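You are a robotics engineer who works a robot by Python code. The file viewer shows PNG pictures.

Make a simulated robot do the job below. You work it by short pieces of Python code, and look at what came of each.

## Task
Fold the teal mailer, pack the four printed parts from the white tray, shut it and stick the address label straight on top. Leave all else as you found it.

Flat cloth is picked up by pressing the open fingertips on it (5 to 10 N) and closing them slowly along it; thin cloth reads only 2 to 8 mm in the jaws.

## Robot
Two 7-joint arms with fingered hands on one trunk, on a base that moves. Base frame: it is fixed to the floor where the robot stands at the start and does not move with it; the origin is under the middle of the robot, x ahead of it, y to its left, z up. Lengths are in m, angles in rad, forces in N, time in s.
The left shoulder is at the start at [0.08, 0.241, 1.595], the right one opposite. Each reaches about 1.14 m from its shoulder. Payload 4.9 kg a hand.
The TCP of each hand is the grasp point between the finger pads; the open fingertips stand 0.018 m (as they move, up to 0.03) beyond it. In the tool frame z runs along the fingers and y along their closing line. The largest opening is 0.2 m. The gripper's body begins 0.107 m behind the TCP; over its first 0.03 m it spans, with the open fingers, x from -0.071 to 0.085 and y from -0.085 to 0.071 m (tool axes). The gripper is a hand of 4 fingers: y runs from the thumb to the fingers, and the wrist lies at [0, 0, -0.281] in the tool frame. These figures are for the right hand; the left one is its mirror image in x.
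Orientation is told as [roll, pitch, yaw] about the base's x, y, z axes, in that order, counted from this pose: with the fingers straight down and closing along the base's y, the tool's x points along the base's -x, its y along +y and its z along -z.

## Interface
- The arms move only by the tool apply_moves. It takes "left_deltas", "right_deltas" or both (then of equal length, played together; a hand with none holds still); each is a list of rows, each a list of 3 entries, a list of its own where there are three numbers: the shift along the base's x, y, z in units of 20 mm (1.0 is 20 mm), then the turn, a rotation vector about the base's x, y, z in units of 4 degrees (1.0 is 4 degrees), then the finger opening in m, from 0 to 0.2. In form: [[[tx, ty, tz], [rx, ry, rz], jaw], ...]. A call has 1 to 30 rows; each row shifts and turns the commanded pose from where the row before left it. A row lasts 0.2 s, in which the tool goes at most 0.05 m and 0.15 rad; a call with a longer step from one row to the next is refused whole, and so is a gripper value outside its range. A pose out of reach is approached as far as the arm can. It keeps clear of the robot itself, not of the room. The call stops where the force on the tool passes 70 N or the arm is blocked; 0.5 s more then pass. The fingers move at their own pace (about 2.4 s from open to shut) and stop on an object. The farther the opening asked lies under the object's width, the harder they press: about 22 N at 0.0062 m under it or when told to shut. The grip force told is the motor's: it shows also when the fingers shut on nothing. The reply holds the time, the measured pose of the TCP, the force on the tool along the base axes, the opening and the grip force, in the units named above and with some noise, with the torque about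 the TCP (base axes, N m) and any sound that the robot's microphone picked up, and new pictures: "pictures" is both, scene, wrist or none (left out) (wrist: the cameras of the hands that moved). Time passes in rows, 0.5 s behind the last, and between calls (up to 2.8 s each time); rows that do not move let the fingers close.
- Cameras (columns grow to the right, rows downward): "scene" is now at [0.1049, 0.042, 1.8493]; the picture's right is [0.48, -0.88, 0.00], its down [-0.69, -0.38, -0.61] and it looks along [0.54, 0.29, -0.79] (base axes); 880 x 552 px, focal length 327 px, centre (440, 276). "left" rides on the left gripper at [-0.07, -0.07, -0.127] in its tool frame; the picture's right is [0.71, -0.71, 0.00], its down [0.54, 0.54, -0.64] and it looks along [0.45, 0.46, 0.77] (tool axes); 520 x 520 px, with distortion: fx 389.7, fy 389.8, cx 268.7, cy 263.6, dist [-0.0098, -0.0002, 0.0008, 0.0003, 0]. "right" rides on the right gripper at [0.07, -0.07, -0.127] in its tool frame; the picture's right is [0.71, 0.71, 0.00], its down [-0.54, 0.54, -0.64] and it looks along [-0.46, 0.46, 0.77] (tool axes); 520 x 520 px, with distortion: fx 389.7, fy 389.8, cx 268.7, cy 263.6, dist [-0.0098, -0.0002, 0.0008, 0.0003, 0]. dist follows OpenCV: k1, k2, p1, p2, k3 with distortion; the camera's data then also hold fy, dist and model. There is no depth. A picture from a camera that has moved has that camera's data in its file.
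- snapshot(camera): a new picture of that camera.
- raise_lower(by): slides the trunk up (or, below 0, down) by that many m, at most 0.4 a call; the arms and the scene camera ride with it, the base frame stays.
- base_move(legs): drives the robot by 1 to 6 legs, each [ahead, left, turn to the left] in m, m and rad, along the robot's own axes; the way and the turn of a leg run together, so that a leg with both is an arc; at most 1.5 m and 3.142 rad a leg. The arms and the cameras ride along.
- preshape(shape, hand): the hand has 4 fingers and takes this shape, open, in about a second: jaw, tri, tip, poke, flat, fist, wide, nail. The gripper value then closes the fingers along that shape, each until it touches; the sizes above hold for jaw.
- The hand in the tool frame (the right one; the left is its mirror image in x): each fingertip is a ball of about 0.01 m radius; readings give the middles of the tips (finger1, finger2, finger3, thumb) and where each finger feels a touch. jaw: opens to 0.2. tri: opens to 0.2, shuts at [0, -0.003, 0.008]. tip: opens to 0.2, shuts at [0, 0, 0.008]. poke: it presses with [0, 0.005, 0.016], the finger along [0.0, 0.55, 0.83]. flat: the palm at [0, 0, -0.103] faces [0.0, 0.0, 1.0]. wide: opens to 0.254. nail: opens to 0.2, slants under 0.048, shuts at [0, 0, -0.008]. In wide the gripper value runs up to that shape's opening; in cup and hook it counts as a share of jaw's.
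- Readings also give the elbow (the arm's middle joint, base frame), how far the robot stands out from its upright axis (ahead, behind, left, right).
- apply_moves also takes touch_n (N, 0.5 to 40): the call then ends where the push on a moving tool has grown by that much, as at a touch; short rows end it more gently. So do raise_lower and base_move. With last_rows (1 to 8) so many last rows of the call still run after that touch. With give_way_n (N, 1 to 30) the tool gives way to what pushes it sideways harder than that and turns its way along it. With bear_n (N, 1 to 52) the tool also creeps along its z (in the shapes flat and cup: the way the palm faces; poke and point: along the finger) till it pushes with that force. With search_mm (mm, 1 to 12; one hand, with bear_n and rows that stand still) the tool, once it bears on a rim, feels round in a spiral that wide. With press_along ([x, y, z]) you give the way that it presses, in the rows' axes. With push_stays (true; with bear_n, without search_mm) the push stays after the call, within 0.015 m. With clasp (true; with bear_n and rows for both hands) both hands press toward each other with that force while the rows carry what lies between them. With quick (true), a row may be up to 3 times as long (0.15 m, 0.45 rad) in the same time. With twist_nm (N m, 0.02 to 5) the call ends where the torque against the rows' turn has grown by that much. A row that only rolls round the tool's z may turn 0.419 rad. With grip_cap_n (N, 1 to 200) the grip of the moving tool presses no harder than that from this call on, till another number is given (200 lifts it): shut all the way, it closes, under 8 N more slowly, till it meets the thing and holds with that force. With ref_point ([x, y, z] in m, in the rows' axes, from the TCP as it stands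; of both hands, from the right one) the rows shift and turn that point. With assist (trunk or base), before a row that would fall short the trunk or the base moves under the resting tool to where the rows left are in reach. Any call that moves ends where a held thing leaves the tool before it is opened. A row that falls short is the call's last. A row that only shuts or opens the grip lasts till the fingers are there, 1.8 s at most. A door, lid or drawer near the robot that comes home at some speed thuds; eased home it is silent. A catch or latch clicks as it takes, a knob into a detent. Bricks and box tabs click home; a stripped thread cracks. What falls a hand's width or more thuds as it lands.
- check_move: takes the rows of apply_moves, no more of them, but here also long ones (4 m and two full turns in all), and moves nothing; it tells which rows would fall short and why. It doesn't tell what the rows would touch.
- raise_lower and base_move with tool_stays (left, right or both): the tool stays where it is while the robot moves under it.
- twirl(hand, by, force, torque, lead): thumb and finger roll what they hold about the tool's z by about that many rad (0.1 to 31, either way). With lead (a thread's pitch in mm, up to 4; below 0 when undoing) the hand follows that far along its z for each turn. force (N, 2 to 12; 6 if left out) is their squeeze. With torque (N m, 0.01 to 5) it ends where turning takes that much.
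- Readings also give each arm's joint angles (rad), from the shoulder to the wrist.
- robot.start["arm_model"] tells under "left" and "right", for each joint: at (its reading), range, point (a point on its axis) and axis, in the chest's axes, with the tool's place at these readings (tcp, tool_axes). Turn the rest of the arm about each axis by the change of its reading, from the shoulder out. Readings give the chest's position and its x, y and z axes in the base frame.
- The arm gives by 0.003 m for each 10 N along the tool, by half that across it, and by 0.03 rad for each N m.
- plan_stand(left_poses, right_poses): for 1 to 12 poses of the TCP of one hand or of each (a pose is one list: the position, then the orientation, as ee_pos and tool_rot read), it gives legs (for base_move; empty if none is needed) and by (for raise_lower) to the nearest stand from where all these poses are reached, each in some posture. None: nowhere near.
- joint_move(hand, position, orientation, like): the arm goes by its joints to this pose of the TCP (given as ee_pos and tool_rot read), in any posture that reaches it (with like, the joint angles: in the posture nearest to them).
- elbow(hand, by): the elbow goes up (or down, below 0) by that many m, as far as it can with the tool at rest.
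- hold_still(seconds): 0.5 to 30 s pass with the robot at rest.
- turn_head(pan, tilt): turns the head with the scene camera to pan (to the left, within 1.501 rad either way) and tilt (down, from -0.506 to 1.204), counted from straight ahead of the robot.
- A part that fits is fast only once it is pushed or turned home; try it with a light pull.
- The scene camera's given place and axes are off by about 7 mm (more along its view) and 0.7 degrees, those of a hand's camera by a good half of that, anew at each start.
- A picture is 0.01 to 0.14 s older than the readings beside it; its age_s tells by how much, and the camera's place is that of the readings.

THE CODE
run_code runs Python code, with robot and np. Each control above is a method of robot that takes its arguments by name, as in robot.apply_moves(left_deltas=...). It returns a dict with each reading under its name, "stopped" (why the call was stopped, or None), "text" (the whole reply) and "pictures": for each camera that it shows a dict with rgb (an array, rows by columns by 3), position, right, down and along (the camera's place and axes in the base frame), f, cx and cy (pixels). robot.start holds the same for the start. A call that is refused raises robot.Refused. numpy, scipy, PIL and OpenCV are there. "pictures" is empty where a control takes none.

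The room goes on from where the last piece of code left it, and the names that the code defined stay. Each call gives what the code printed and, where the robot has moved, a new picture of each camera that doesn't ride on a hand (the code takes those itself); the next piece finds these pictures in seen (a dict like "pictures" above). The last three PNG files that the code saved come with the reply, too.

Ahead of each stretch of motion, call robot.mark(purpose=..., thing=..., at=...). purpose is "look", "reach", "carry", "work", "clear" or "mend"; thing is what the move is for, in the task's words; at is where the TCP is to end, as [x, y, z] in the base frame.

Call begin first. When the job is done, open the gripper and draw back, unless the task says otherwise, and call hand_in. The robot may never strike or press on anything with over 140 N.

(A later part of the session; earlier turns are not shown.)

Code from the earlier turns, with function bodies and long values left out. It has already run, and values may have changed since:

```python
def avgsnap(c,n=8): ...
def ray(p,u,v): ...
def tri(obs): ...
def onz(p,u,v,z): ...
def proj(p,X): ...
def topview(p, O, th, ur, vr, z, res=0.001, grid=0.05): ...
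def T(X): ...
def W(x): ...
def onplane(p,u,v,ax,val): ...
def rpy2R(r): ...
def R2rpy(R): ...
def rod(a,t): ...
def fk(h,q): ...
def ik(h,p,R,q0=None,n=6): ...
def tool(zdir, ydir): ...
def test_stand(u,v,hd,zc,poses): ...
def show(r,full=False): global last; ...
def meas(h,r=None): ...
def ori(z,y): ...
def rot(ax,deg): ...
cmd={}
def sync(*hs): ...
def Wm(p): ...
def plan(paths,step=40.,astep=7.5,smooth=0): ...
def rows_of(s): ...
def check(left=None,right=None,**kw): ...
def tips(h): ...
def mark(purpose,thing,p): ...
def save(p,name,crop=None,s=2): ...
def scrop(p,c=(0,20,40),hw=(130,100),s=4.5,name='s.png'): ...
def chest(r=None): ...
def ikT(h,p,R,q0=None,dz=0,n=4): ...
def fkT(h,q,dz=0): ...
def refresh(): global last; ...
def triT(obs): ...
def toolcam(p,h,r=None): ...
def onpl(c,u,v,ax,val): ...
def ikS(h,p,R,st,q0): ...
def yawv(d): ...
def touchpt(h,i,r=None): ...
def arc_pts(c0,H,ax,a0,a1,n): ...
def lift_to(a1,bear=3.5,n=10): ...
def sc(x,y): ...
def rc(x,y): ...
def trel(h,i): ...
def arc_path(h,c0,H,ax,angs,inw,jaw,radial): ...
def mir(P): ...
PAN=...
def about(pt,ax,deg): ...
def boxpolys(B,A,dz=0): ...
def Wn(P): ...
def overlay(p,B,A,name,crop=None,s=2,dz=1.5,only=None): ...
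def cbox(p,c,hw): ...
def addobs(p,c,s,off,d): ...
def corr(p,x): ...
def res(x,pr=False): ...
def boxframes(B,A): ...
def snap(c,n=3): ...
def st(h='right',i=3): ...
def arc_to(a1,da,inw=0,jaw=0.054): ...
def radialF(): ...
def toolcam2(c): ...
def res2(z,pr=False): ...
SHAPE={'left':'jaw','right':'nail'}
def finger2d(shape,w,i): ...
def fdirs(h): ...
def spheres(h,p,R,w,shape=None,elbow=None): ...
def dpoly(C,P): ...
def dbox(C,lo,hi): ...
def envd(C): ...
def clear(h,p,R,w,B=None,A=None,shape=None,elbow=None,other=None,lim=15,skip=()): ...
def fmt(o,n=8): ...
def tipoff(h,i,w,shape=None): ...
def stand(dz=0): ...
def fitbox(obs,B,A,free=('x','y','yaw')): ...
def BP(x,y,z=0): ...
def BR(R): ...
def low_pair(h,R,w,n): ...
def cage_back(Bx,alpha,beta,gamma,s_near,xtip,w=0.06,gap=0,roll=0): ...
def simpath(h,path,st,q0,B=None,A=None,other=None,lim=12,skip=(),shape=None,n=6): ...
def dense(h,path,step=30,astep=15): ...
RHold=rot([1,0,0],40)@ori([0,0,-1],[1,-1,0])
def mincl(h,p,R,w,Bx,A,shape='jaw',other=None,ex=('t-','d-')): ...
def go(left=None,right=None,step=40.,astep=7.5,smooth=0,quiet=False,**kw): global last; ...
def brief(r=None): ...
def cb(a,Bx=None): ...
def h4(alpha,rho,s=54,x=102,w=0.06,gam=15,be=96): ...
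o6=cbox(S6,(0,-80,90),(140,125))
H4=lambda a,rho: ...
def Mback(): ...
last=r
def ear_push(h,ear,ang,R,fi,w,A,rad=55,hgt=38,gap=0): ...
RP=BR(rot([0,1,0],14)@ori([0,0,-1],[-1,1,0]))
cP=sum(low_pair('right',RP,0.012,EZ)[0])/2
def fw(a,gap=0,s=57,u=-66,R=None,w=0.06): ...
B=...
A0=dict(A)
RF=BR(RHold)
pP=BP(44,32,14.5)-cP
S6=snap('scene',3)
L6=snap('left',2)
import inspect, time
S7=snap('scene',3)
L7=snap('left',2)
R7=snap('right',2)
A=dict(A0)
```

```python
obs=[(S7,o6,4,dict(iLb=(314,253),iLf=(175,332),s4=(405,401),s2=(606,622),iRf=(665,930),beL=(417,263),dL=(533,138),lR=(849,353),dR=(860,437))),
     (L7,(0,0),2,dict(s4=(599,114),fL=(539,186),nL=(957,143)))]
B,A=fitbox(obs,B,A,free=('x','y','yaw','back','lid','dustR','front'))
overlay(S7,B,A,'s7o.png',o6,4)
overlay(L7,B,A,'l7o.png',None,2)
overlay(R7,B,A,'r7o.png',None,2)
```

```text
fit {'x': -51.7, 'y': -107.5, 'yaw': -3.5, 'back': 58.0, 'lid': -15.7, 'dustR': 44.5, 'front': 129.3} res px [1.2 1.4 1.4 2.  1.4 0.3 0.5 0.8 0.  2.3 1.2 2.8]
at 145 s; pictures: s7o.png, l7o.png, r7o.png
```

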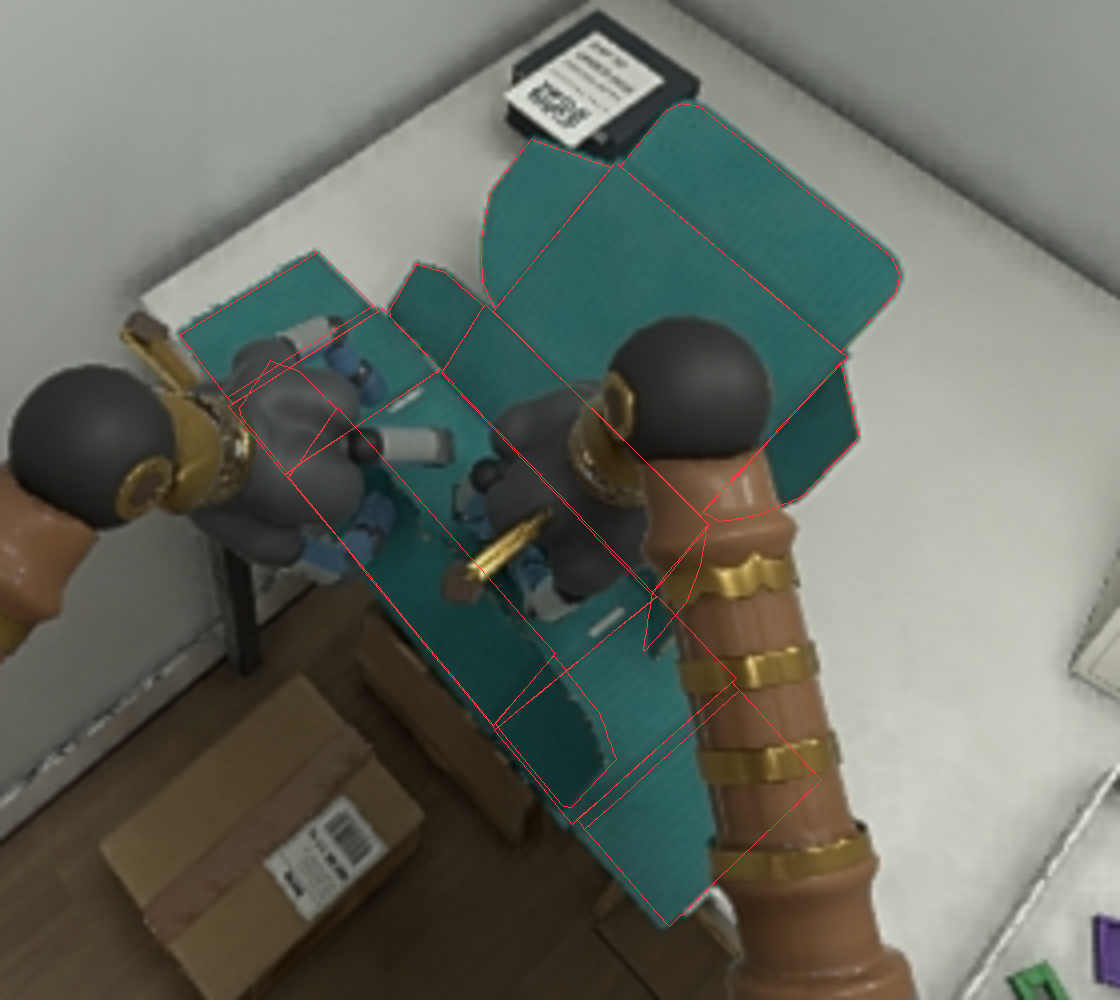

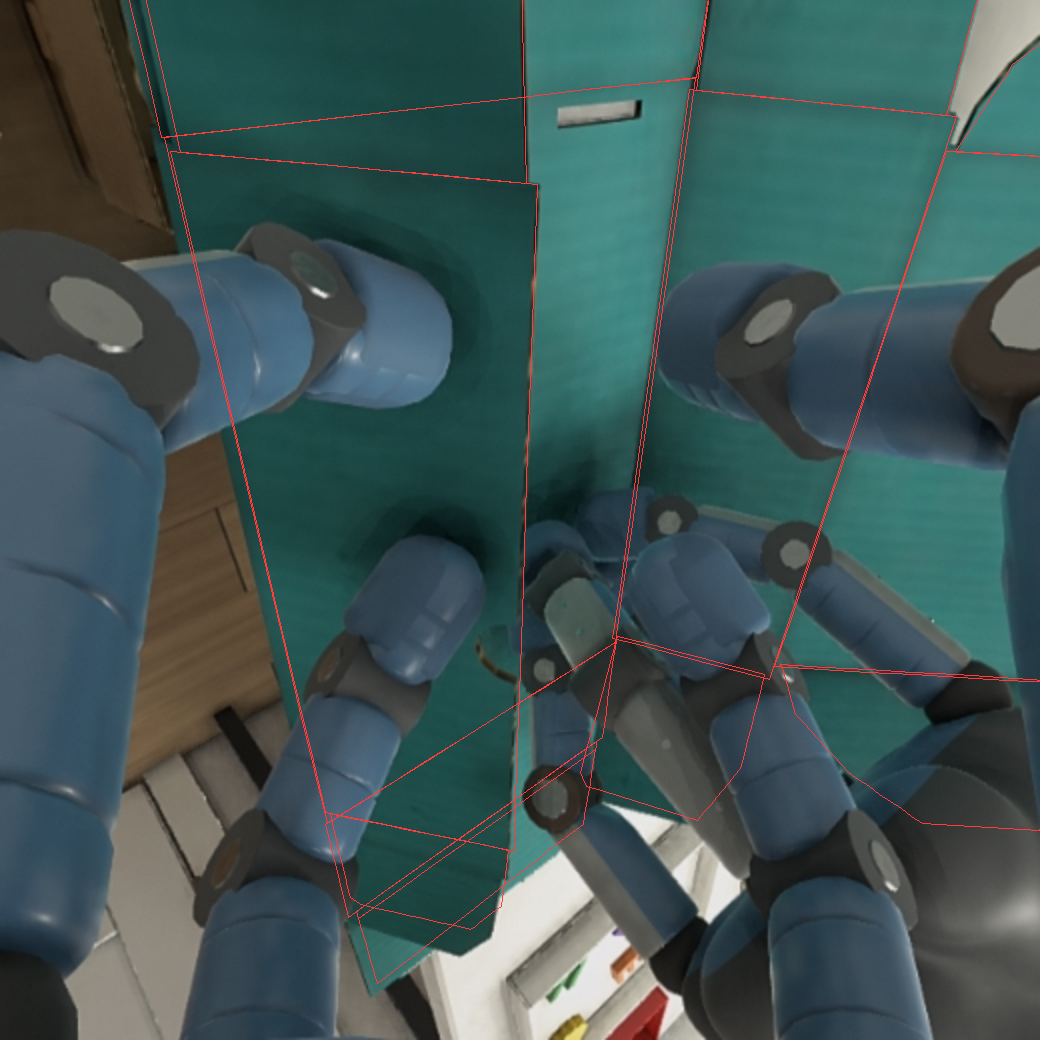

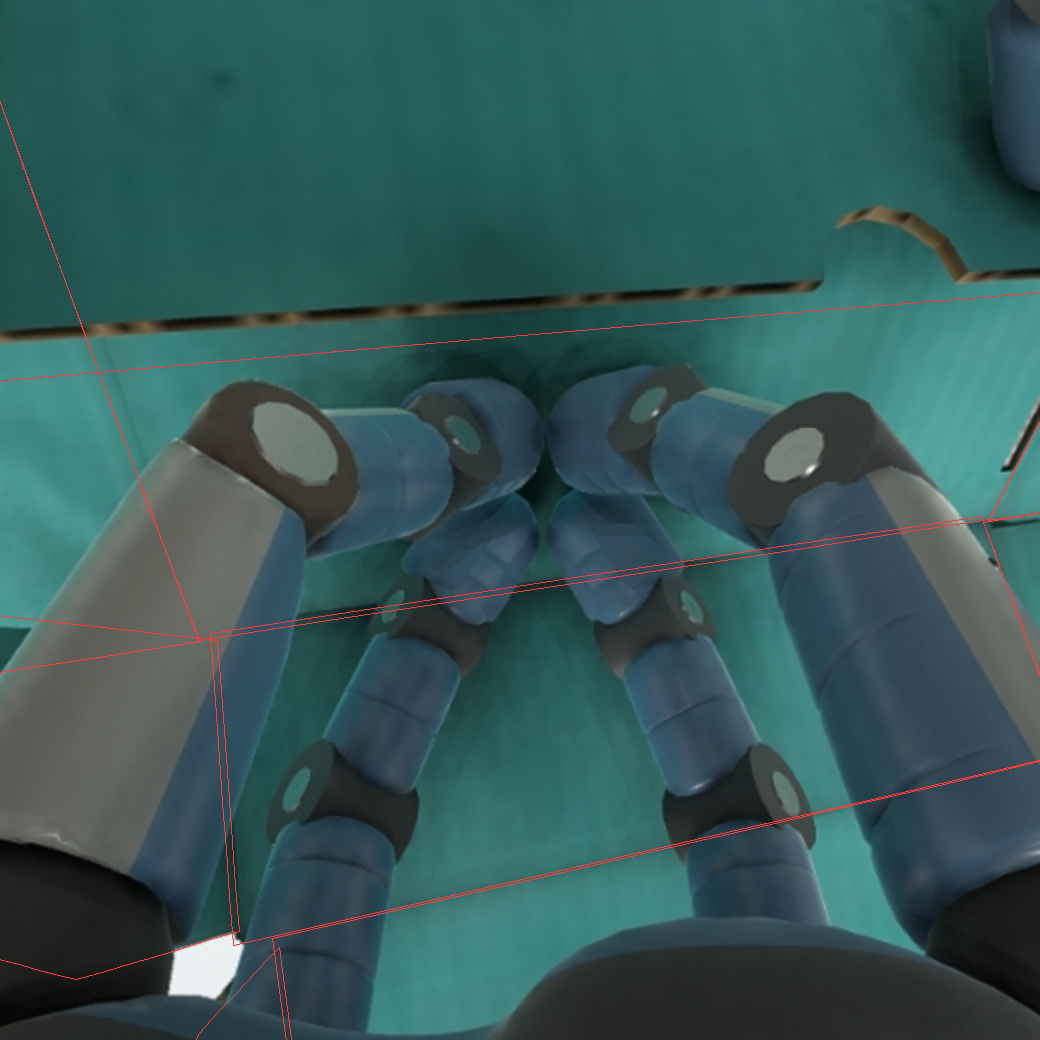

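```python
print({k:np.array(v).tolist() for k,v in PAN.items() if k in('feL','dustL','outL','topL','inL','tuck','front')})
print(RF.round(2), cmd['left'][0], meas('left')[0])
A0.update(back=A['back'],lid=A['lid'],dustR=A['dustR'],front=65)
qL=np.array(last['left_joint angles']);oR=spheres('right',*meas('right'),0.013,elbow=T(last['right_elbow'])*1000)[0]
def RL(tv,tu=0,yaw=0):
    # tv: tilt toward robot, tu: tilt toward left(-u) ; y=+u at yaw 0
    z=np.array([np.tan(np.radians(tu)),np.tan(np.radians(tv)),-1]);return BR(ori(z,yawv(yaw)))
w=0.09
Rf=RL(20,5)
path=[];As=[]
for a in (110,90,68): path.append(fw(a));As.append({**A0,'front':a})
for ang,gap in ((0,12),(0,0),(30,0),(60,0),(90,0),(112,0),(135,0)):
    Ai={**A0,'front':70};path.append(ear_push('left','feL',ang,Rf,1,w,Ai,rad=52,hgt=40,gap=gap));As.append({**Ai,'feL':ang})
q=simpath('left',path,stand(),qL,B,As,oR,lim=10)
print('back ear')
for tv in (0,10):
  Rb=RL(tv,5);path=[];As=[]
  for ang,gap in ((0,12),(0,0),(30,0),(60,0),(90,0),(112,0),(135,0)):
    Ai={**A0,'back':60,'feL':60};path.append(ear_push('left','beL',ang,Rb,1,w,Ai,rad=55,hgt=42,gap=gap));As.append({**Ai,'beL':ang})
  q2=simpath('left',path,stand(),q,B,As,oR,lim=10)
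```

```text
{'front': [[-112.5, -145.0], [112.5, -145.0], [112.5, -74.0], [-112.5, -74.0]], 'tuck': [[-99, 287], [99, 287], [99, 337], [94, 347], [82, 353], [-82, 353], [-94, 347], [-99, 337]], 'feL': [[-112.5, -76.0], [-176.0, -76.0], [-180.4, -80.0], [-180.4, -128.0], [-155.0, -140.7], [-112.5, -143.0]], 'dustL': [[-104.0, 282.0], [-167.5, 260.0], [-167.5, 210.0], [-148.0, 178.0], [-125.0, 155.0], [-104.0, 148.0]], 'outL': [[-115.5, 74.5], [-187.5, 74.5], [-187.5, -74.5], [-115.5, -74.5]], 'topL': [[-187.5, 70.5], [-194.5, 70.5], [-194.5, -70.5], [-187.5, -70.5]], 'inL': [[-194.5, 70.5], [-264.3, 68.5], [-264.3, -68.5], [-194.5, -70.5]]}
[[ 0.72  0.7   0.01]
 [ 0.53 -0.55  0.64]
 [ 0.45 -0.45 -0.77]] [-116.2223 -145.1582   76.2623] [-115.7439 -145.1746   77.9   ]
[-121. -153.   83.] e0 q4 2.4 q6 -1.2 q7 -2.6 f2t-front:-1 f1t-front:1 f2d-front:9
[-123. -174.   83.] e0 q4 2.4 q6 -1.2 q7 -2.6 f2t-front:-1 f1t-front:1 f2d-front:9
[-124. -194.   74.] e0 q4 2.4 q6 -1.1 q7 -2.6 f2t-front:-1 f1t-front:1 f2d-front:8
[-278. -206.   34.] e0 q4 2.0 q6 -1.8 q7 -2.4 
[-277. -195.   38.] e0 q4 2.0 q6 -1.8 q7 -2.4 f2m-feL:-1 f2d-feL:-0 f2t-feL:-0
[-275. -169.   47.] e0 q4 2.0 q6 -1.9 q7 -2.4 f2m-feL:-8 f2d-feL:-5 f2t-feL:-2
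[-259. -148.   55.] e0 q4 2.0 q6 -1.9 q7 -2.3 f2m-feL:-12 f2d-feL:-8 f2t-feL:-3
[-234. -137.   60.] e0 q4 2.1 q6 -1.8 q7 -2.2 f2m-feL:-13 f2d-feL:-10 f2t-feL:-3
[-214. -137.   60.] e0 q4 2.1 q6 -1.8 q7 -2.2 f2m-feL:-13 f2d-feL:-9 f2t-feL:-3
[-194. -145.   58.] e0 q4 2.1 q6 -1.8 q7 -2.1 f2m-feL:-9 f2d-feL:-7 f2t-feL:-2
back ear
[-267.   22.   29.] e0 q4 1.4 q6 -1.9 q7 -2.3 f2m-beL:-4 f2p-dustL:1 f2m-dustL:2 f2d-beL:4 f4t-table:5 f1t-inL:7
[-268.   12.   35.] e0 q4 1.4 q6 -1.9 q7 -2.3 f2m-beL:-12 f2d-beL:-8 f2t-beL:-3
[-268.  -14.   49.] e0 q4 1.5 q6 -2.0 q7 -2.3 f2d-beL:-11 f2m-beL:-11 f2t-beL:-4
[-254.  -36.   62.] e0 q4 1.6 q6 -2.0 q7 -2.5 f2d-beL:-12 f2m-beL:-10 f2t-beL:-4
[-229.  -49.   68.] e0 q4 1.7 q6 -2.0 q7 -2.5 f2m-beL:-10 f2d-beL:-10 f2t-beL:-3
[-208.  -51.   69.] e0 q4 1.7 q6 -2.0 q7 -2.5 f2m-beL:-6 f2d-beL:-6 f2t-beL:-2 f3m-dustL:6
[-186.  -46.   65.] e0 q4 1.8 q6 -2.0 q7 -2.5 f3m-dustL:-10 f3d-dustL:-5 f2d-beL:-1 f2m-beL:-1 f2t-beL:-0 f3t-dustL:3
[-267.   21.   29.] e0 q4 1.5 q6 -1.8 q7 -2.3 f2m-beL:-10 f1t-inL:-3 f1t-table:-0 f2d-beL:2 f4t-table:5 f1d-inL:6
[-268.   11.   35.] e0 q4 1.6 q6 -1.8 q7 -2.3 f2m-beL:-13 f2d-beL:-10 f2t-beL:-3 f1t-inL:3 f1t-table:6
[-268.  -14.   49.] e0 q4 1.6 q6 -1.9 q7 -2.3 f2d-beL:-12 f2m-beL:-8 f2t-beL:-4
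[-254.  -37.   62.] e0 q4 1.7 q6 -1.9 q7 -2.3 f2d-beL:-12 f2m-beL:-8 f2t-beL:-4
[-229.  -50.   68.] e0 q4 1.8 q6 -2.0 q7 -2.2 f2m-beL:-10 f2d-beL:-10 f2t-beL:-3
[-208.  -52.   69.] e0 q4 1.9 q6 -2.0 q7 -2.2 f2m-beL:-6 f2d-beL:-5 f2t-beL:-2 f1m-feL:6 f1d-feL:9
[-186.  -46.   65.] e0 q4 1.9 q6 -1.9 q7 -2.1 f3d-dustL:-3 f3m-dustL:-3 f3t-dustL:-1 f2t-beL:0 f2d-beL:0 f2m-beL:1
at 145 s; pictures: none, as the robot has not moved
```

```python
print([ (j['range']) for j in robot.start['arm_model']['left']['joints']] if 'joints' in robot.start['arm_model']['left'] else robot.start['arm_model']['left'].keys())
def earfit(h,ear,ang,R,fi,w,A,rad=55,hgt=40,gap=0):
    s=1 if ear[-1]=='R' else -1
    Ai={**A,ear:ang};F=boxframes(B,Ai)[ear];P=boxpolys(B,Ai)[ear];n=F[:3,2]
    p,_,_=ear_push(h,ear,ang,R,fi,w,A,rad,hgt,0)
    S,nm=spheres(h,p,R,w);m=np.array([x.startswith('f%d'%(fi+1)) for x in nm]);S=S[m]
    for g in np.arange(30,-1,-0.5):
        d=(dpoly(S[:,:3]-n*g,P)-1.5-S[:,3]).min()
        if d<gap: break
    return (p-n*g,R,w),g
def evalear(ear,tv,tu,yaw,w,fi,A,rad,hgt,angs=(0,45,90,122)):
    R=RL(tv,tu,yaw);worst=99;q6=0;q7=0;gm=0;wh=''
    for ang in angs:
        wp,g=earfit('left',ear,ang,R,fi,w,A,rad,hgt);gm=max(gm,g)
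        e,q,el,wr=ikS('left',wp[0],R,stand(),qL)
        c=clear('left',wp[0],R,w,B,{**A,ear:ang},None,el,oR,lim=20)
        c={k:v for k,v in c.items() if not(k.startswith('f%d'%(fi+1)) and k.endswith(ear))}
        if c and min(c.values())<worst: worst=min(c.values());wh=min(c,key=c.get)+'@%d'%ang
        q6=min(q6,q[5]);q7=min(q7,q[6])
        if e>1: worst=-99
    return round(worst,1),wh,q6,q7,gm
t0=time.time()
for ear,Ai in (('feL',{**A0,'front':68}),('beL',{**A0,'feL':62})):
    print(ear)
    for tv in (20,32):
        for tu in (-8,5):
            for yaw in (-20,0,25):
                for w in (0.06,0.12):
                    print(tv,tu,yaw,w,evalear(ear,tv,tu,yaw,w,1,Ai,55,45))
print(time.time()-t0)
```

```text
dict_keys(['at', 'range', 'point', 'axis', 'slides', 'tcp', 'tool_axes'])
feL
20 -8 -20 0.06 (16.8, 'f2m-front@45', np.float64(-1.74), np.float64(-2.52), np.float64(25.0))
20 -8 -20 0.12 (16.7, 'cam-wallL@0', np.float64(-1.76), np.float64(-2.6), np.float64(12.0))
20 -8 0 0.06 (13.5, 'f2m-front@0', np.float64(-1.72), np.float64(-2.2), np.float64(25.0))
20 -8 0 0.12 (16.6, 'f4p-wallL@0', np.float64(-1.74), np.float64(-2.28), np.float64(12.5))
20 -8 25 0.06 (-5.3, 'f1d-feL@122', np.float64(-1.7), np.float64(-1.81), np.float64(26.0))
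20 -8 25 0.12 (99, '', np.float64(-1.71), np.float64(-1.86), np.float64(12.0))
20 5 -20 0.06 (15.5, 'cam-wallL@0', np.float64(-1.87), np.float64(-2.66), np.float64(18.0))
20 5 -20 0.12 (-12.1, 'cam-wallL@0', np.float64(-1.88), np.float64(-2.75), np.float64(7.0))
20 5 0 0.06 (99, '', np.float64(-1.87), np.float64(-2.35), np.float64(18.0))
20 5 0 0.12 (-0.0, 'cam-wallL@0', np.float64(-1.88), np.float64(-2.44), np.float64(7.0))
20 5 25 0.06 (-6.9, 'f1t-feL@122', np.float64(-1.85), np.float64(-1.93), np.float64(19.0))
20 5 25 0.12 (13.2, 'f4p-wallL@0', np.float64(-1.85), np.float64(-2.01), np.float64(8.0))
32 -8 -20 0.06 (12.3, 'f2m-front@45', np.float64(-1.48), np.float64(-2.44), np.float64(27.0))
32 -8 -20 0.12 (13.5, 'cam-wallL@0', np.float64(-1.52), np.float64(-2.52), np.float64(13.5))
32 -8 0 0.06 (16.6, 'f2m-front@45', np.float64(-1.47), np.float64(-2.18), np.float64(26.0))
32 -8 0 0.12 (14.9, 'f4p-wallL@0', np.float64(-1.49), np.float64(-2.26), np.float64(12.5))
32 -8 25 0.06 (-1.5, 'f1d-feL@122', np.float64(-1.44), np.float64(-1.87), np.float64(21.0))
32 -8 25 0.12 (99, '', np.float64(-1.45), np.float64(-1.93), np.float64(11.5))
32 5 -20 0.06 (16.1, 'cam-wallL@0', np.float64(-1.64), np.float64(-2.6), np.float64(20.0))
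32 5 -20 0.12 (-12.0, 'cam-wallL@0', np.float64(-1.69), np.float64(-2.71), np.float64(10.0))
32 5 0 0.06 (99, '', np.float64(-1.62), np.float64(-2.34), np.float64(19.0))
32 5 0 0.12 (0.0, 'cam-wallL@0', np.float64(-1.67), np.float64(-2.44), np.float64(8.0))
32 5 25 0.06 (-3.4, 'f1d-feL@122', np.float64(-1.6), np.float64(-1.98), np.float64(16.5))
32 5 25 0.12 (11.8, 'f4p-wallL@0', np.float64(-1.63), np.float64(-2.07), np.float64(6.5))
beL
20 -8 -20 0.06 (-8.0, 'f3p-dustL@0', np.float64(-1.73), np.float64(-2.55), np.float64(30.0))
20 -8 -20 0.12 (2.0, 'f1t-table@0', np.float64(-1.74), np.float64(-2.6), np.float64(30.0))
20 -8 0 0.06 (-9.3, 'f2p-dustL@0', np.float64(-1.73), np.float64(-2.22), np.float64(30.0))
20 -8 0 0.12 (-12.2, 'f1t-inL@0', np.float64(-1.73), np.float64(-2.29), np.float64(30.0))
20 -8 25 0.06 (-10.2, 'f2p-dustL@0', np.float64(-1.72), np.float64(-1.82), np.float64(30.0))
20 -8 25 0.12 (-11.0, 'f1t-table@0', np.float64(-1.72), np.float64(-1.87), np.float64(29.0))
20 5 -20 0.06 (-6.8, 'f1t-table@0', np.float64(-1.84), np.float64(-2.64), np.float64(30.0))
20 5 -20 0.12 (-11.0, 'f1t-table@0', np.float64(-1.84), np.float64(-2.67), np.float64(30.0))
20 5 0 0.06 (-11.0, 'f1t-table@0', np.float64(-1.84), np.float64(-2.33), np.float64(30.0))
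20 5 0 0.12 (-11.6, 'f1d-inL@0', np.float64(-1.84), np.float64(-2.38), np.float64(30.0))
20 5 25 0.06 (-10.4, 'f1t-outL@0', np.float64(-1.84), np.float64(-1.92), np.float64(23.0))
20 5 25 0.12 (-13.3, 'f1m-inL@0', np.float64(-1.83), np.float64(-1.97), np.float64(27.5))
32 -8 -20 0.06 (-4.9, 'f3p-dustL@0', np.float64(-1.51), np.float64(-2.51), np.float64(30.0))
32 -8 -20 0.12 (-9.6, 'f1t-table@0', np.float64(-1.54), np.float64(-2.58), np.float64(30.0))
32 -8 0 0.06 (-11.0, 'f1t-table@0', np.float64(-1.5), np.float64(-2.21), np.float64(30.0))
32 -8 0 0.12 (-12.3, 'f1m-inL@0', np.float64(-1.52), np.float64(-2.29), np.float64(30.0))
32 -8 25 0.06 (-12.9, 'f1m-outL@0', np.float64(-1.48), np.float64(-1.84), np.float64(30.0))
32 -8 25 0.12 (-12.0, 'f1m-table@0', np.float64(-1.48), np.float64(-1.91), np.float64(30.0))
32 5 -20 0.06 (-11.0, 'f1t-table@0', np.float64(-1.64), np.float64(-2.64), np.float64(30.0))
32 5 -20 0.12 (-13.3, 'cam-wallL@45', np.float64(-1.66), np.float64(-2.69), np.float64(30.0))
32 5 0 0.06 (-12.6, 'f1m-inL@0', np.float64(-1.63), np.float64(-2.36), np.float64(30.0))
32 5 0 0.12 (-13.0, 'f1m-inL@0', np.float64(-1.65), np.float64(-2.42), np.float64(30.0))
32 5 25 0.06 (-12.0, 'f1m-table@0', np.float64(-1.61), np.float64(-1.98), np.float64(30.0))
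32 5 25 0.12 (-13.3, 'f1m-feL@122', np.float64(-1.62), np.float64(-2.04), np.float64(30.0))
22.23447299003601
at 145 s; pictures: none, as the robot has not moved
```

```python
print(np.round(robot.start['arm_model']['left']['range'],2).tolist())
def ear_edge(h,ear,ang,R,fi,w,A,s=52,depth=14,gap=0):
    sg=1 if ear[-1]=='R' else -1;f=1 if ear[0]=='b' else -1
    F=boxframes(B,{**A,ear:ang})[ear];hh=lambda s:np.interp(s,[0,42.5,68],[69,66.7,54])
    E=(F@[sg*(112.5+s),f*(74+hh(s)),0,1])[:3];E2=(F@[sg*(112.5+s+2),f*(74+hh(s+2)),0,1])[:3];t=(E2-E)/np.linalg.norm(E2-E)
    P=finger2d(SHAPE[h],w,fi);d=fdirs(h)[fi];a=R@((P[3,0]-P[2,0])*d+[0,0,P[3,1]-P[2,1]]);a/=np.linalg.norm(a)
    m=np.cross(t,a);m/=np.linalg.norm(m);m*=np.sign(m@F[:3,2])
    tip=E-(12.5+gap)*m+depth*a
    return (tip-R@tipoff(h,fi,w),R,w),np.degrees(np.arccos(m@F[:3,2]))
Ai={**A0,'feL':62}
for tv in (10,18,26):
  for tu in (-10,0):
    for yaw in (-20,0,20):
      for w in (0.08,0.13):
        R=RL(tv,tu,yaw);worst=99;q6=0;q7=0;an=[]
        for ang in (0,45,90,122):
            wp,a_=ear_edge('left','beL',ang,R,1,w,Ai);an.append(round(a_))
            e,q,el,wr=ikS('left',wp[0],R,stand(),qL);q6=min(q6,q[5]);q7=min(q7,q[6])
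            c=clear('left',wp[0],R,w,B,{**Ai,'beL':ang},None,el,oR,lim=30);c={k:v for k,v in c.items() if not(k.startswith('f2') and k.endswith('beL'))}
            if c and min(c.values())<worst: worst=min(c.values());wh=min(c,key=c.get)+'@%d'%ang
        print(tv,tu,yaw,w,'%.0f'%worst,wh,'q6 %.2f q7 %.2f'%(q6,q7),an)
```

```text
[[-1.87, 1.87], [-1.15, 2.16], [-2.57, 2.57], [0.03, 2.57], [-2.86, 2.86], [-2.01, 2.01], [-3.0, 3.0]]
10 -10 -20 0.08 -3 f3t-dustL@122 q6 -1.88 q7 -2.56 [86, 75, 53, 24]
10 -10 -20 0.13 -11 f3d-dustL@122 q6 -1.86 q7 -2.59 [66, 55, 30, 3]
10 -10 0 0.08 11 f2m-dustL@0 q6 -1.88 q7 -2.24 [80, 70, 52, 30]
10 -10 0 0.13 7 f3t-dustL@122 q6 -1.86 q7 -2.28 [58, 51, 30, 7]
10 -10 20 0.08 3 f2m-dustL@0 q6 -1.88 q7 -1.91 [49, 60, 48, 30]
10 -10 20 0.13 -9 f1d-feL@122 q6 -1.87 q7 -1.95 [49, 46, 28, 8]
10 0 -20 0.08 -10 f3t-dustL@122 q6 -1.94 q7 -2.60 [82, 67, 43, 12]
10 0 -20 0.13 -10 f3m-dustL@122 q6 -1.91 q7 -2.63 [60, 47, 20, 7]
10 0 0 0.08 5 f3d-dustL@122 q6 -1.95 q7 -2.29 [67, 61, 42, 19]
10 0 0 0.13 3 f3m-dustL@122 q6 -1.92 q7 -2.33 [53, 43, 20, 3]
10 0 20 0.08 6 f2m-dustL@0 q6 -1.95 q7 -1.97 [43, 51, 38, 21]
10 0 20 0.13 -12 f1m-feL@122 q6 -1.94 q7 -2.01 [45, 38, 19, 1]
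18 -10 -20 0.08 -1 f3p-dustL@0 q6 -1.78 q7 -2.53 [80, 79, 56, 24]
18 -10 -20 0.13 -11 f3t-dustL@122 q6 -1.76 q7 -2.57 [74, 59, 32, 0]
18 -10 0 0.08 15 f2m-dustL@0 q6 -1.77 q7 -2.22 [87, 73, 53, 28]
18 -10 0 0.13 11 f3t-dustL@122 q6 -1.76 q7 -2.26 [67, 56, 31, 4]
18 -10 20 0.08 8 f2m-dustL@0 q6 -1.76 q7 -1.90 [62, 63, 48, 28]
18 -10 20 0.13 -12 f1d-feL@122 q6 -1.75 q7 -1.94 [58, 51, 29, 5]
18 0 -20 0.08 -2 f3t-dustL@122 q6 -1.84 q7 -2.60 [89, 71, 46, 12]
18 0 -20 0.13 -11 f3d-dustL@122 q6 -1.83 q7 -2.63 [68, 52, 21, 10]
18 0 0 0.08 9 f3t-dustL@122 q6 -1.84 q7 -2.30 [76, 65, 43, 17]
18 0 0 0.13 7 f3t-dustL@122 q6 -1.83 q7 -2.33 [61, 48, 21, 6]
18 0 20 0.08 9 f1m-feL@90 q6 -1.84 q7 -1.98 [55, 55, 39, 18]
18 0 20 0.13 -12 f1m-feL@122 q6 -1.82 q7 -2.02 [54, 43, 19, 5]
26 -10 -20 0.08 5 f3m-dustL@0 q6 -1.65 q7 -2.50 [75, 83, 59, 25]
26 -10 -20 0.13 1 f3t-dustL@122 q6 -1.65 q7 -2.56 [81, 64, 34, 3]
26 -10 0 0.08 7 f1t-inL@0 q6 -1.64 q7 -2.19 [86, 76, 54, 27]
26 -10 0 0.13 14 f4m-wallL@0 q6 -1.63 q7 -2.26 [75, 60, 33, 1]
26 -10 20 0.08 2 f1m-feL@90 q6 -1.62 q7 -1.90 [73, 66, 48, 26]
26 -10 20 0.13 -13 f1m-feL@122 q6 -1.61 q7 -1.95 [67, 55, 30, 2]
26 0 -20 0.08 6 f3t-dustL@122 q6 -1.73 q7 -2.59 [84, 76, 49, 12]
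26 0 -20 0.13 -8 f3t-dustL@122 q6 -1.72 q7 -2.63 [75, 57, 23, 13]
26 0 0 0.08 11 f1p-feL@122 q6 -1.72 q7 -2.31 [84, 69, 46, 16]
26 0 0 0.13 2 f1t-inL@0 q6 -1.71 q7 -2.35 [70, 54, 23, 10]
26 0 20 0.08 3 f1m-feL@90 q6 -1.70 q7 -2.00 [66, 59, 40, 16]
26 0 20 0.13 -9 f1m-feL@122 q6 -1.69 q7 -2.04 [63, 49, 20, 8]
at 145 s; pictures: none, as the robot has not moved
```

```python
Ai={**A0,'feL':62}
def evalb(tv,tu,y0,y1,w,rad,hgt,angs=(0,30,60,90,122),verbose=False):
    worst=99;q6=0;gs=[];wh='';path=[]
    for ang in angs:
        R=RL(tv,tu,y0+(y1-y0)*ang/122);wp,g=earfit('left','beL',ang,R,2,w,Ai,rad,hgt);gs.append(g);path.append(wp)
        e,q,el,wr=ikS('left',wp[0],R,stand(),qL);q6=min(q6,q[5])
        c=clear('left',wp[0],R,w,B,{**Ai,'beL':ang},None,el,oR,lim=30);c={k:v for k,v in c.items() if not(k.startswith('f3') and k.endswith('beL'))}
        if verbose: print(ang,wp[0].round(),q[5:],el,fmt({k:v for k,v in c.items() if v<15},6))
        if c and min(c.values())<worst: worst=min(c.values());wh=min(c,key=c.get)+'@%d'%ang
    return '%.0f'%worst,wh,float(q6),[float(g) for g in gs]
for tv,tu in ((12,-10),(20,-5),(20,-15)):
  for y0,y1 in ((0,45),(15,60),(15,90)):
    for w in (0.04,0.07):
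        print(tv,tu,y0,y1,w,evalb(tv,tu,y0,y1,w,57,48))
```

```text
12 -10 0 45 0.04 ('-27', 'palm-hand@122', -1.84, [0.0, -0.5, -0.5, 0.0, -0.5])
12 -10 0 45 0.07 ('-25', 'palm-hand@122', -1.84, [0.0, 0.0, -0.5, 0.0, -0.5])
12 -10 15 60 0.04 ('-33', 'palm-hand@122', -1.84, [0.0, 0.0, -0.5, 0.0, -0.5])
12 -10 15 60 0.07 ('-33', 'palm-hand@122', -1.84, [0.0, 0.0, -0.5, 0.0, -0.5])
12 -10 15 90 0.04 ('-30', 'f1p-hand@122', -1.84, [0.0, 0.0, -0.5, 0.0, -0.5])
12 -10 15 90 0.07 ('-32', 'palm-hand@122', -1.84, [0.0, 0.0, 0.0, 0.0, -0.5])
20 -5 0 45 0.04 ('-8', 'f2t-beL@0', -1.72, [0.0, 0.0, -0.5, 0.0, -0.5])
20 -5 0 45 0.07 ('-16', 'f2p-hand@122', -1.71, [1.0, 0.5, -0.5, 0.0, -0.5])
20 -5 15 60 0.04 ('-19', 'palm-hand@122', -1.72, [0.5, 0.0, -0.5, 0.0, -0.5])
20 -5 15 60 0.07 ('-20', 'f1m-hand@122', -1.71, [1.5, 0.0, 0.0, 0.0, -0.5])
20 -5 15 90 0.04 ('-24', 'f1p-hand@122', -1.73, [0.5, 0.0, -0.5, 0.0, -0.5])
20 -5 15 90 0.07 ('-31', 'f1p-hand@122', -1.73, [1.5, 0.0, -0.5, 0.0, -0.5])
20 -15 0 45 0.04 ('-30', 'palm-hand@122', -1.65, [0.0, 0.5, -0.5, 0.0, -0.5])
20 -15 0 45 0.07 ('-34', 'palm-hand@122', -1.64, [1.0, 1.5, 0.0, 0.0, -0.5])
20 -15 15 60 0.04 ('-35', 'palm-hand@122', -1.66, [0.5, 0.0, -0.5, 0.0, -0.5])
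20 -15 15 60 0.07 ('-43', 'palm-hand@122', -1.65, [1.5, 1.0, -0.5, 0.0, -0.5])
20 -15 15 90 0.04 ('-33', 'palm-hand@122', -1.67, [0.5, 0.0, -0.5, 0.0, -0.5])
20 -15 15 90 0.07 ('-36', 'palm-hand@90', -1.66, [1.5, 1.0, -0.5, 0.0, -0.5])
at 145 s; pictures: none, as the robot has not moved
```

```python
wf=0.10;Rf=RL(27,0,5)
Af={**A0,'front':70}
P1=[];A1=[]
for a in (110,90,70): P1.append(fw(a));A1.append({**A0,'front':a})
p_=fw(62,gap=10);P1.append((p_[0]+[-15,-6,-4],RF,wf));A1.append({**A0})
wp,_=earfit('left','feL',0,Rf,1,wf,{**A0},55,45,gap=14);P1.append((wp[0]+[35,-12,8],Rf,wf));A1.append({**A0})
wp,_=earfit('left','feL',0,Rf,1,wf,{**A0},55,45,gap=7);P1.append(wp);A1.append({**A0})
PF=[];AF=[]
for ang,fr in ((15,72),(40,72),(65,70),(90,66),(110,63),(128,61)):
    wp,g=earfit('left','feL',ang,Rf,1,wf,{**A0,'front':fr},52,45);PF.append(wp);AF.append({**A0,'front':fr,'feL':ang})
q=simpath('left',P1+PF,stand(),qL,B,A1+AF,oR,lim=10)
wb=0.08;Ab={**A0,'feL':62}
Rb=lambda ang:RL(21,-3,22-20*ang/125)
w0=ear_edge('left','beL',0,Rb(0),1,wb,Ab,gap=7)[0]
P2=[(PF[-1][0]+[-25,0,45],Rf,wf),(w0[0]+[0,-30,48],Rb(0),wb),(w0[0]+[0,2,25],Rb(0),wb),w0];A2=[Ab]*4
PB=[];AB=[]
for ang,bk in ((15,64),(40,64),(65,62),(90,58),(110,55),(128,53)):
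    wp,g=ear_edge('left','beL',ang,Rb(ang),1,wb,{**Ab,'back':bk},depth=16);PB.append(wp);AB.append({**Ab,'back':bk,'beL':ang})
print();q=simpath('left',P2+PB,stand(),q,B,A2+AB,oR,lim=10)
check(left=P1+PF+P2+PB)
```

```text
[-121. -153.   83.] e0 q4 2.4 q6 -1.2 q7 -2.6 f2t-front:-1 f1t-front:1 f2d-front:9
[-123. -174.   83.] e0 q4 2.4 q6 -1.2 q7 -2.6 f2t-front:-1 f1t-front:1 f2d-front:9
[-124. -192.   75.] e0 q4 2.4 q6 -1.1 q7 -2.6 f2t-front:-1 f1t-front:1 f2d-front:8
[-140. -214.   61.] e0 q4 2.4 q6 -1.1 q7 -2.6 
[-251. -231.   44.] e0 q4 2.2 q6 -1.6 q7 -2.1 
[-286. -213.   39.] e0 q4 2.1 q6 -1.6 q7 -2.2 f2m-feL:7 f2d-feL:8 f2t-feL:8
[-283. -190.   49.] e0 q4 2.1 q6 -1.6 q7 -2.2 f2m-feL:-0 f2d-feL:1 f2t-feL:2
[-281. -172.   55.] e0 q4 2.1 q6 -1.7 q7 -2.2 f2m-feL:-0 f2d-feL:3 f2t-feL:6
[-271. -157.   61.] e0 q4 2.1 q6 -1.7 q7 -2.2 f2m-feL:-0 f2d-feL:3 f2t-feL:9
[-252. -148.   69.] e0 q4 2.1 q6 -1.7 q7 -2.1 f2m-feL:-0 f2d-feL:3 f2t-feL:10
[-232. -148.   72.] e0 q4 2.2 q6 -1.6 q7 -2.1 f2m-feL:-0 f2d-feL:3 f2t-feL:9
[-211. -155.   72.] e0 q4 2.2 q6 -1.6 q7 -2.0 f2m-feL:-0 f2d-feL:1 f2t-feL:6

[-236. -155.  117.] e0 q4 2.2 q6 -1.8 q7 -2.1 
[-272.  -20.  102.] e0 q4 1.9 q6 -1.8 q7 -2.0 
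[-272.   12.   79.] e0 q4 1.8 q6 -1.7 q7 -2.0 f2m-dustL:8
[-272.   10.   54.] e0 q4 1.8 q6 -1.7 q7 -2.0 f2m-beL:7 f2d-beL:7 f2m-dustL:7 f2t-beL:7
[-273.  -14.   61.] e0 q4 1.8 q6 -1.7 q7 -2.0 f2d-beL:0 f2m-beL:0 f2t-beL:2
[-266.  -31.   73.] e0 q4 1.9 q6 -1.7 q7 -2.0 f2d-beL:0 f2m-beL:1 f2t-beL:3
[-251.  -41.   82.] e0 q4 1.9 q6 -1.8 q7 -2.1 f2d-beL:0 f2m-beL:2 f2t-beL:3
[-229.  -40.   87.] e0 q4 2.0 q6 -1.8 q7 -2.1 f2d-beL:0 f2m-beL:1 f2t-beL:3
[-212.  -34.   86.] e0 q4 2.0 q6 -1.8 q7 -2.1 f2d-beL:0 f2m-beL:1 f2t-beL:3
[-197.  -26.   81.] e0 q4 2.0 q6 -1.7 q7 -2.1 f2d-beL:0 f2m-beL:1 f2t-beL:1
32 rows: every row is in reach
left fingertips at the last pose, as now bent (base frame): [[0.579, 0.605, 0.909], [0.626, 0.579, 0.924], [0.65, 0.623, 0.937], [0.604, 0.653, 0.924]]
at 145 s; pictures: scene
```

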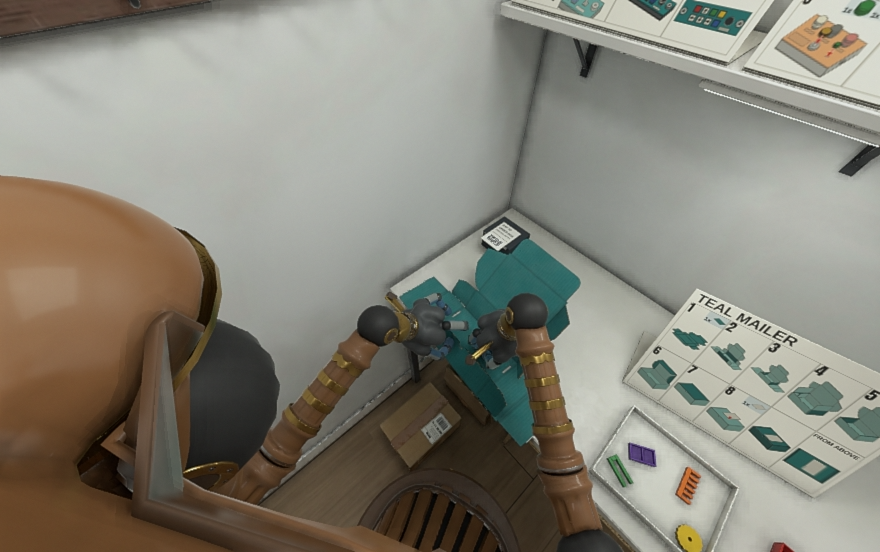

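```python
D=dense('left',P1,step=15)
print(min(min([v for k,v in clear('left',d[0],d[1],d[2],B,A0,None,None,oR,lim=30).items() if 'front' not in k] or [30]) for d in D[6:]))
mark('reach','left front ear of the mailer',P1[-1][0])
r=go(left=P1,step=30,smooth=1)
S8=snap('scene',3);L8=snap('left',2)
overlay(S8,B,A0,'s8o.png',o6,4);overlay(L8,B,A0,'l8o.png',None,2)
```

```text
-0.5326441972395592
t=149.3 
 L p[-287.4 -215.6   37.6] z[ 0.03  0.46 -0.89] F[ 0.4  0.6 -0.4] w0.0996 g0.0 el[ -19. -632.  178.] 
 R p[-15.9 -82.2  24.8] z[-0.24  0.01 -0.97] F[ 1.   2.9 21.9] w0.0112 g0.0 el[ 392. -296.  179.] touch [None, None, [-6.0, -78.0, 2.0], [-5.0, -89.0, 2.0]]
at 149 s; pictures: scene, s8o.png, l8o.png
```

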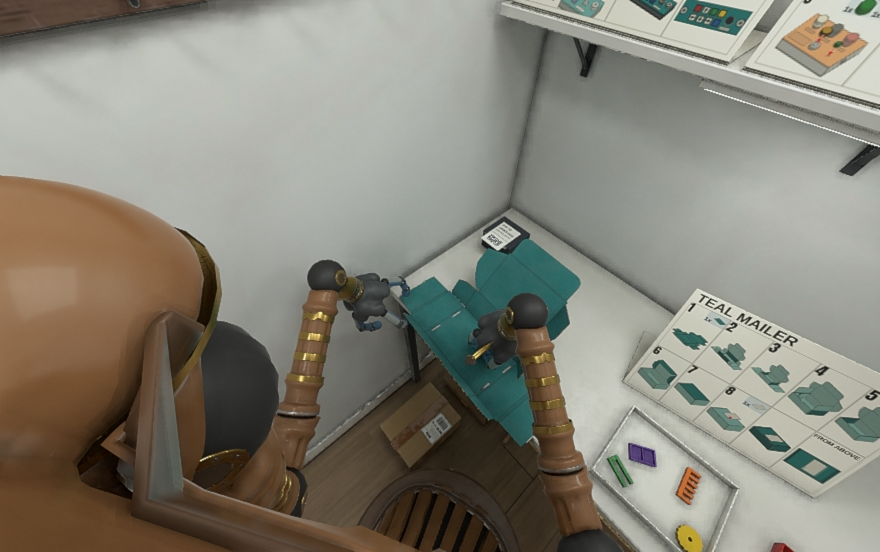

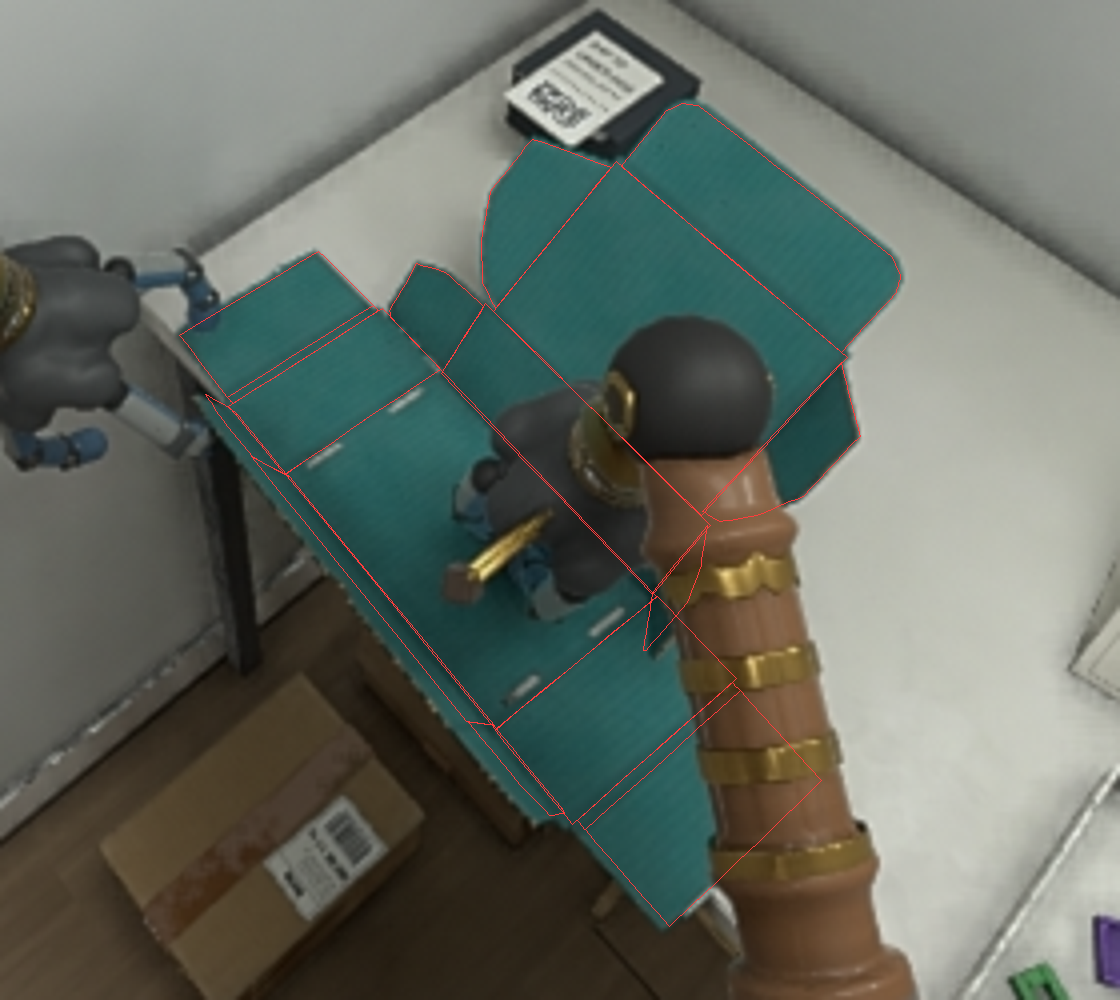

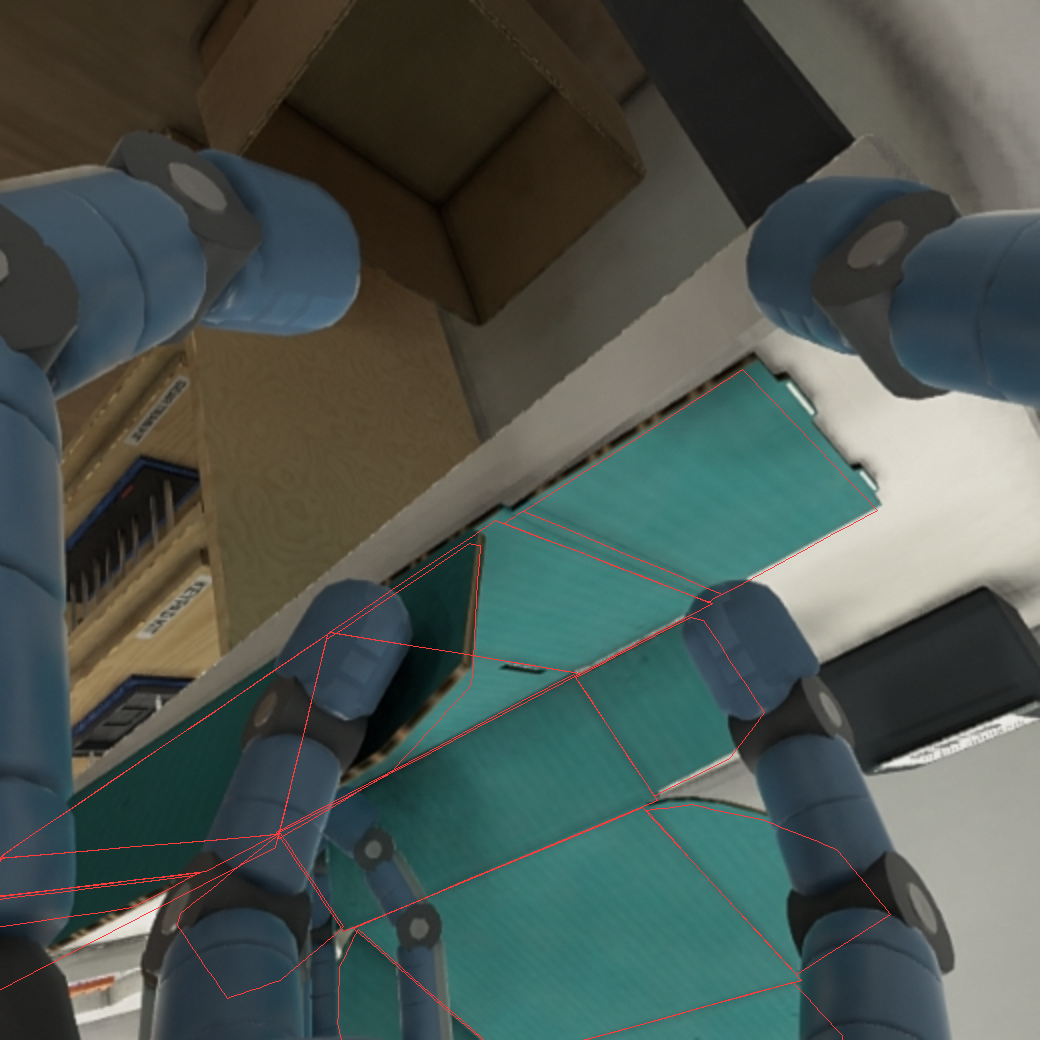

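```python
A0['front']=58
PF=[];AF=[]
for ang,fr in ((15,65),(40,66),(65,64),(90,60),(110,57),(128,55)):
    wp,g=earfit('left','feL',ang,Rf,1,wf,{**A0,'front':fr},52,45);PF.append(wp);AF.append({**A0,'front':fr,'feL':ang})
q=simpath('left',PF,stand(),np.array(last['left_joint angles']),B,AF,oR,lim=10)
mark('work','left front ear of the mailer',PF[-1][0])
r=go(left=PF,step=14)
S8=snap('scene',3);L8=snap('left',2)
overlay(S8,B,AF[-1],'s8o.png',o6,4);overlay(L8,B,AF[-1],'l8o.png',None,2)
```

```text
[-285. -197.   46.] e0 q4 2.1 q6 -1.6 q7 -2.2 f2m-feL:-0 f2d-feL:2 f2t-feL:4
[-282. -179.   54.] e0 q4 2.1 q6 -1.7 q7 -2.2 f2m-feL:-0 f2d-feL:3 f2t-feL:7
[-272. -163.   63.] e0 q4 2.1 q6 -1.7 q7 -2.2 f2m-feL:-0 f2d-feL:4 f2t-feL:10
[-253. -155.   71.] e0 q4 2.1 q6 -1.7 q7 -2.1 f2m-feL:-0 f2d-feL:3 f2t-feL:10
[-231. -156.   75.] e0 q4 2.2 q6 -1.7 q7 -2.1 f2m-feL:-0 f2d-feL:2 f2t-feL:8
[-211. -163.   73.] e0 q4 2.2 q6 -1.6 q7 -2.0 f2m-feL:-0 f2d-feL:1 f2t-feL:5
t=152.4 
 L p[-211.1 -163.1   72.8] z[ 0.03  0.46 -0.89] F[0.3 0.3 0.7] w0.1004 g0.1 el[ -23. -628.  176.] touch [None, [-131.0, -172.0, 77.0], None, None]
 R p[-15.6 -82.2  24.3] z[-0.24  0.01 -0.97] F[ 1.8  2.2 21.2] w0.0122 g0.1 el[ 392. -296.  179.] touch [None, None, [-6.0, -78.0, 3.0], [-5.0, -89.0, 2.0]]
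at 153 s; pictures: scene, s8o.png, l8o.png
```

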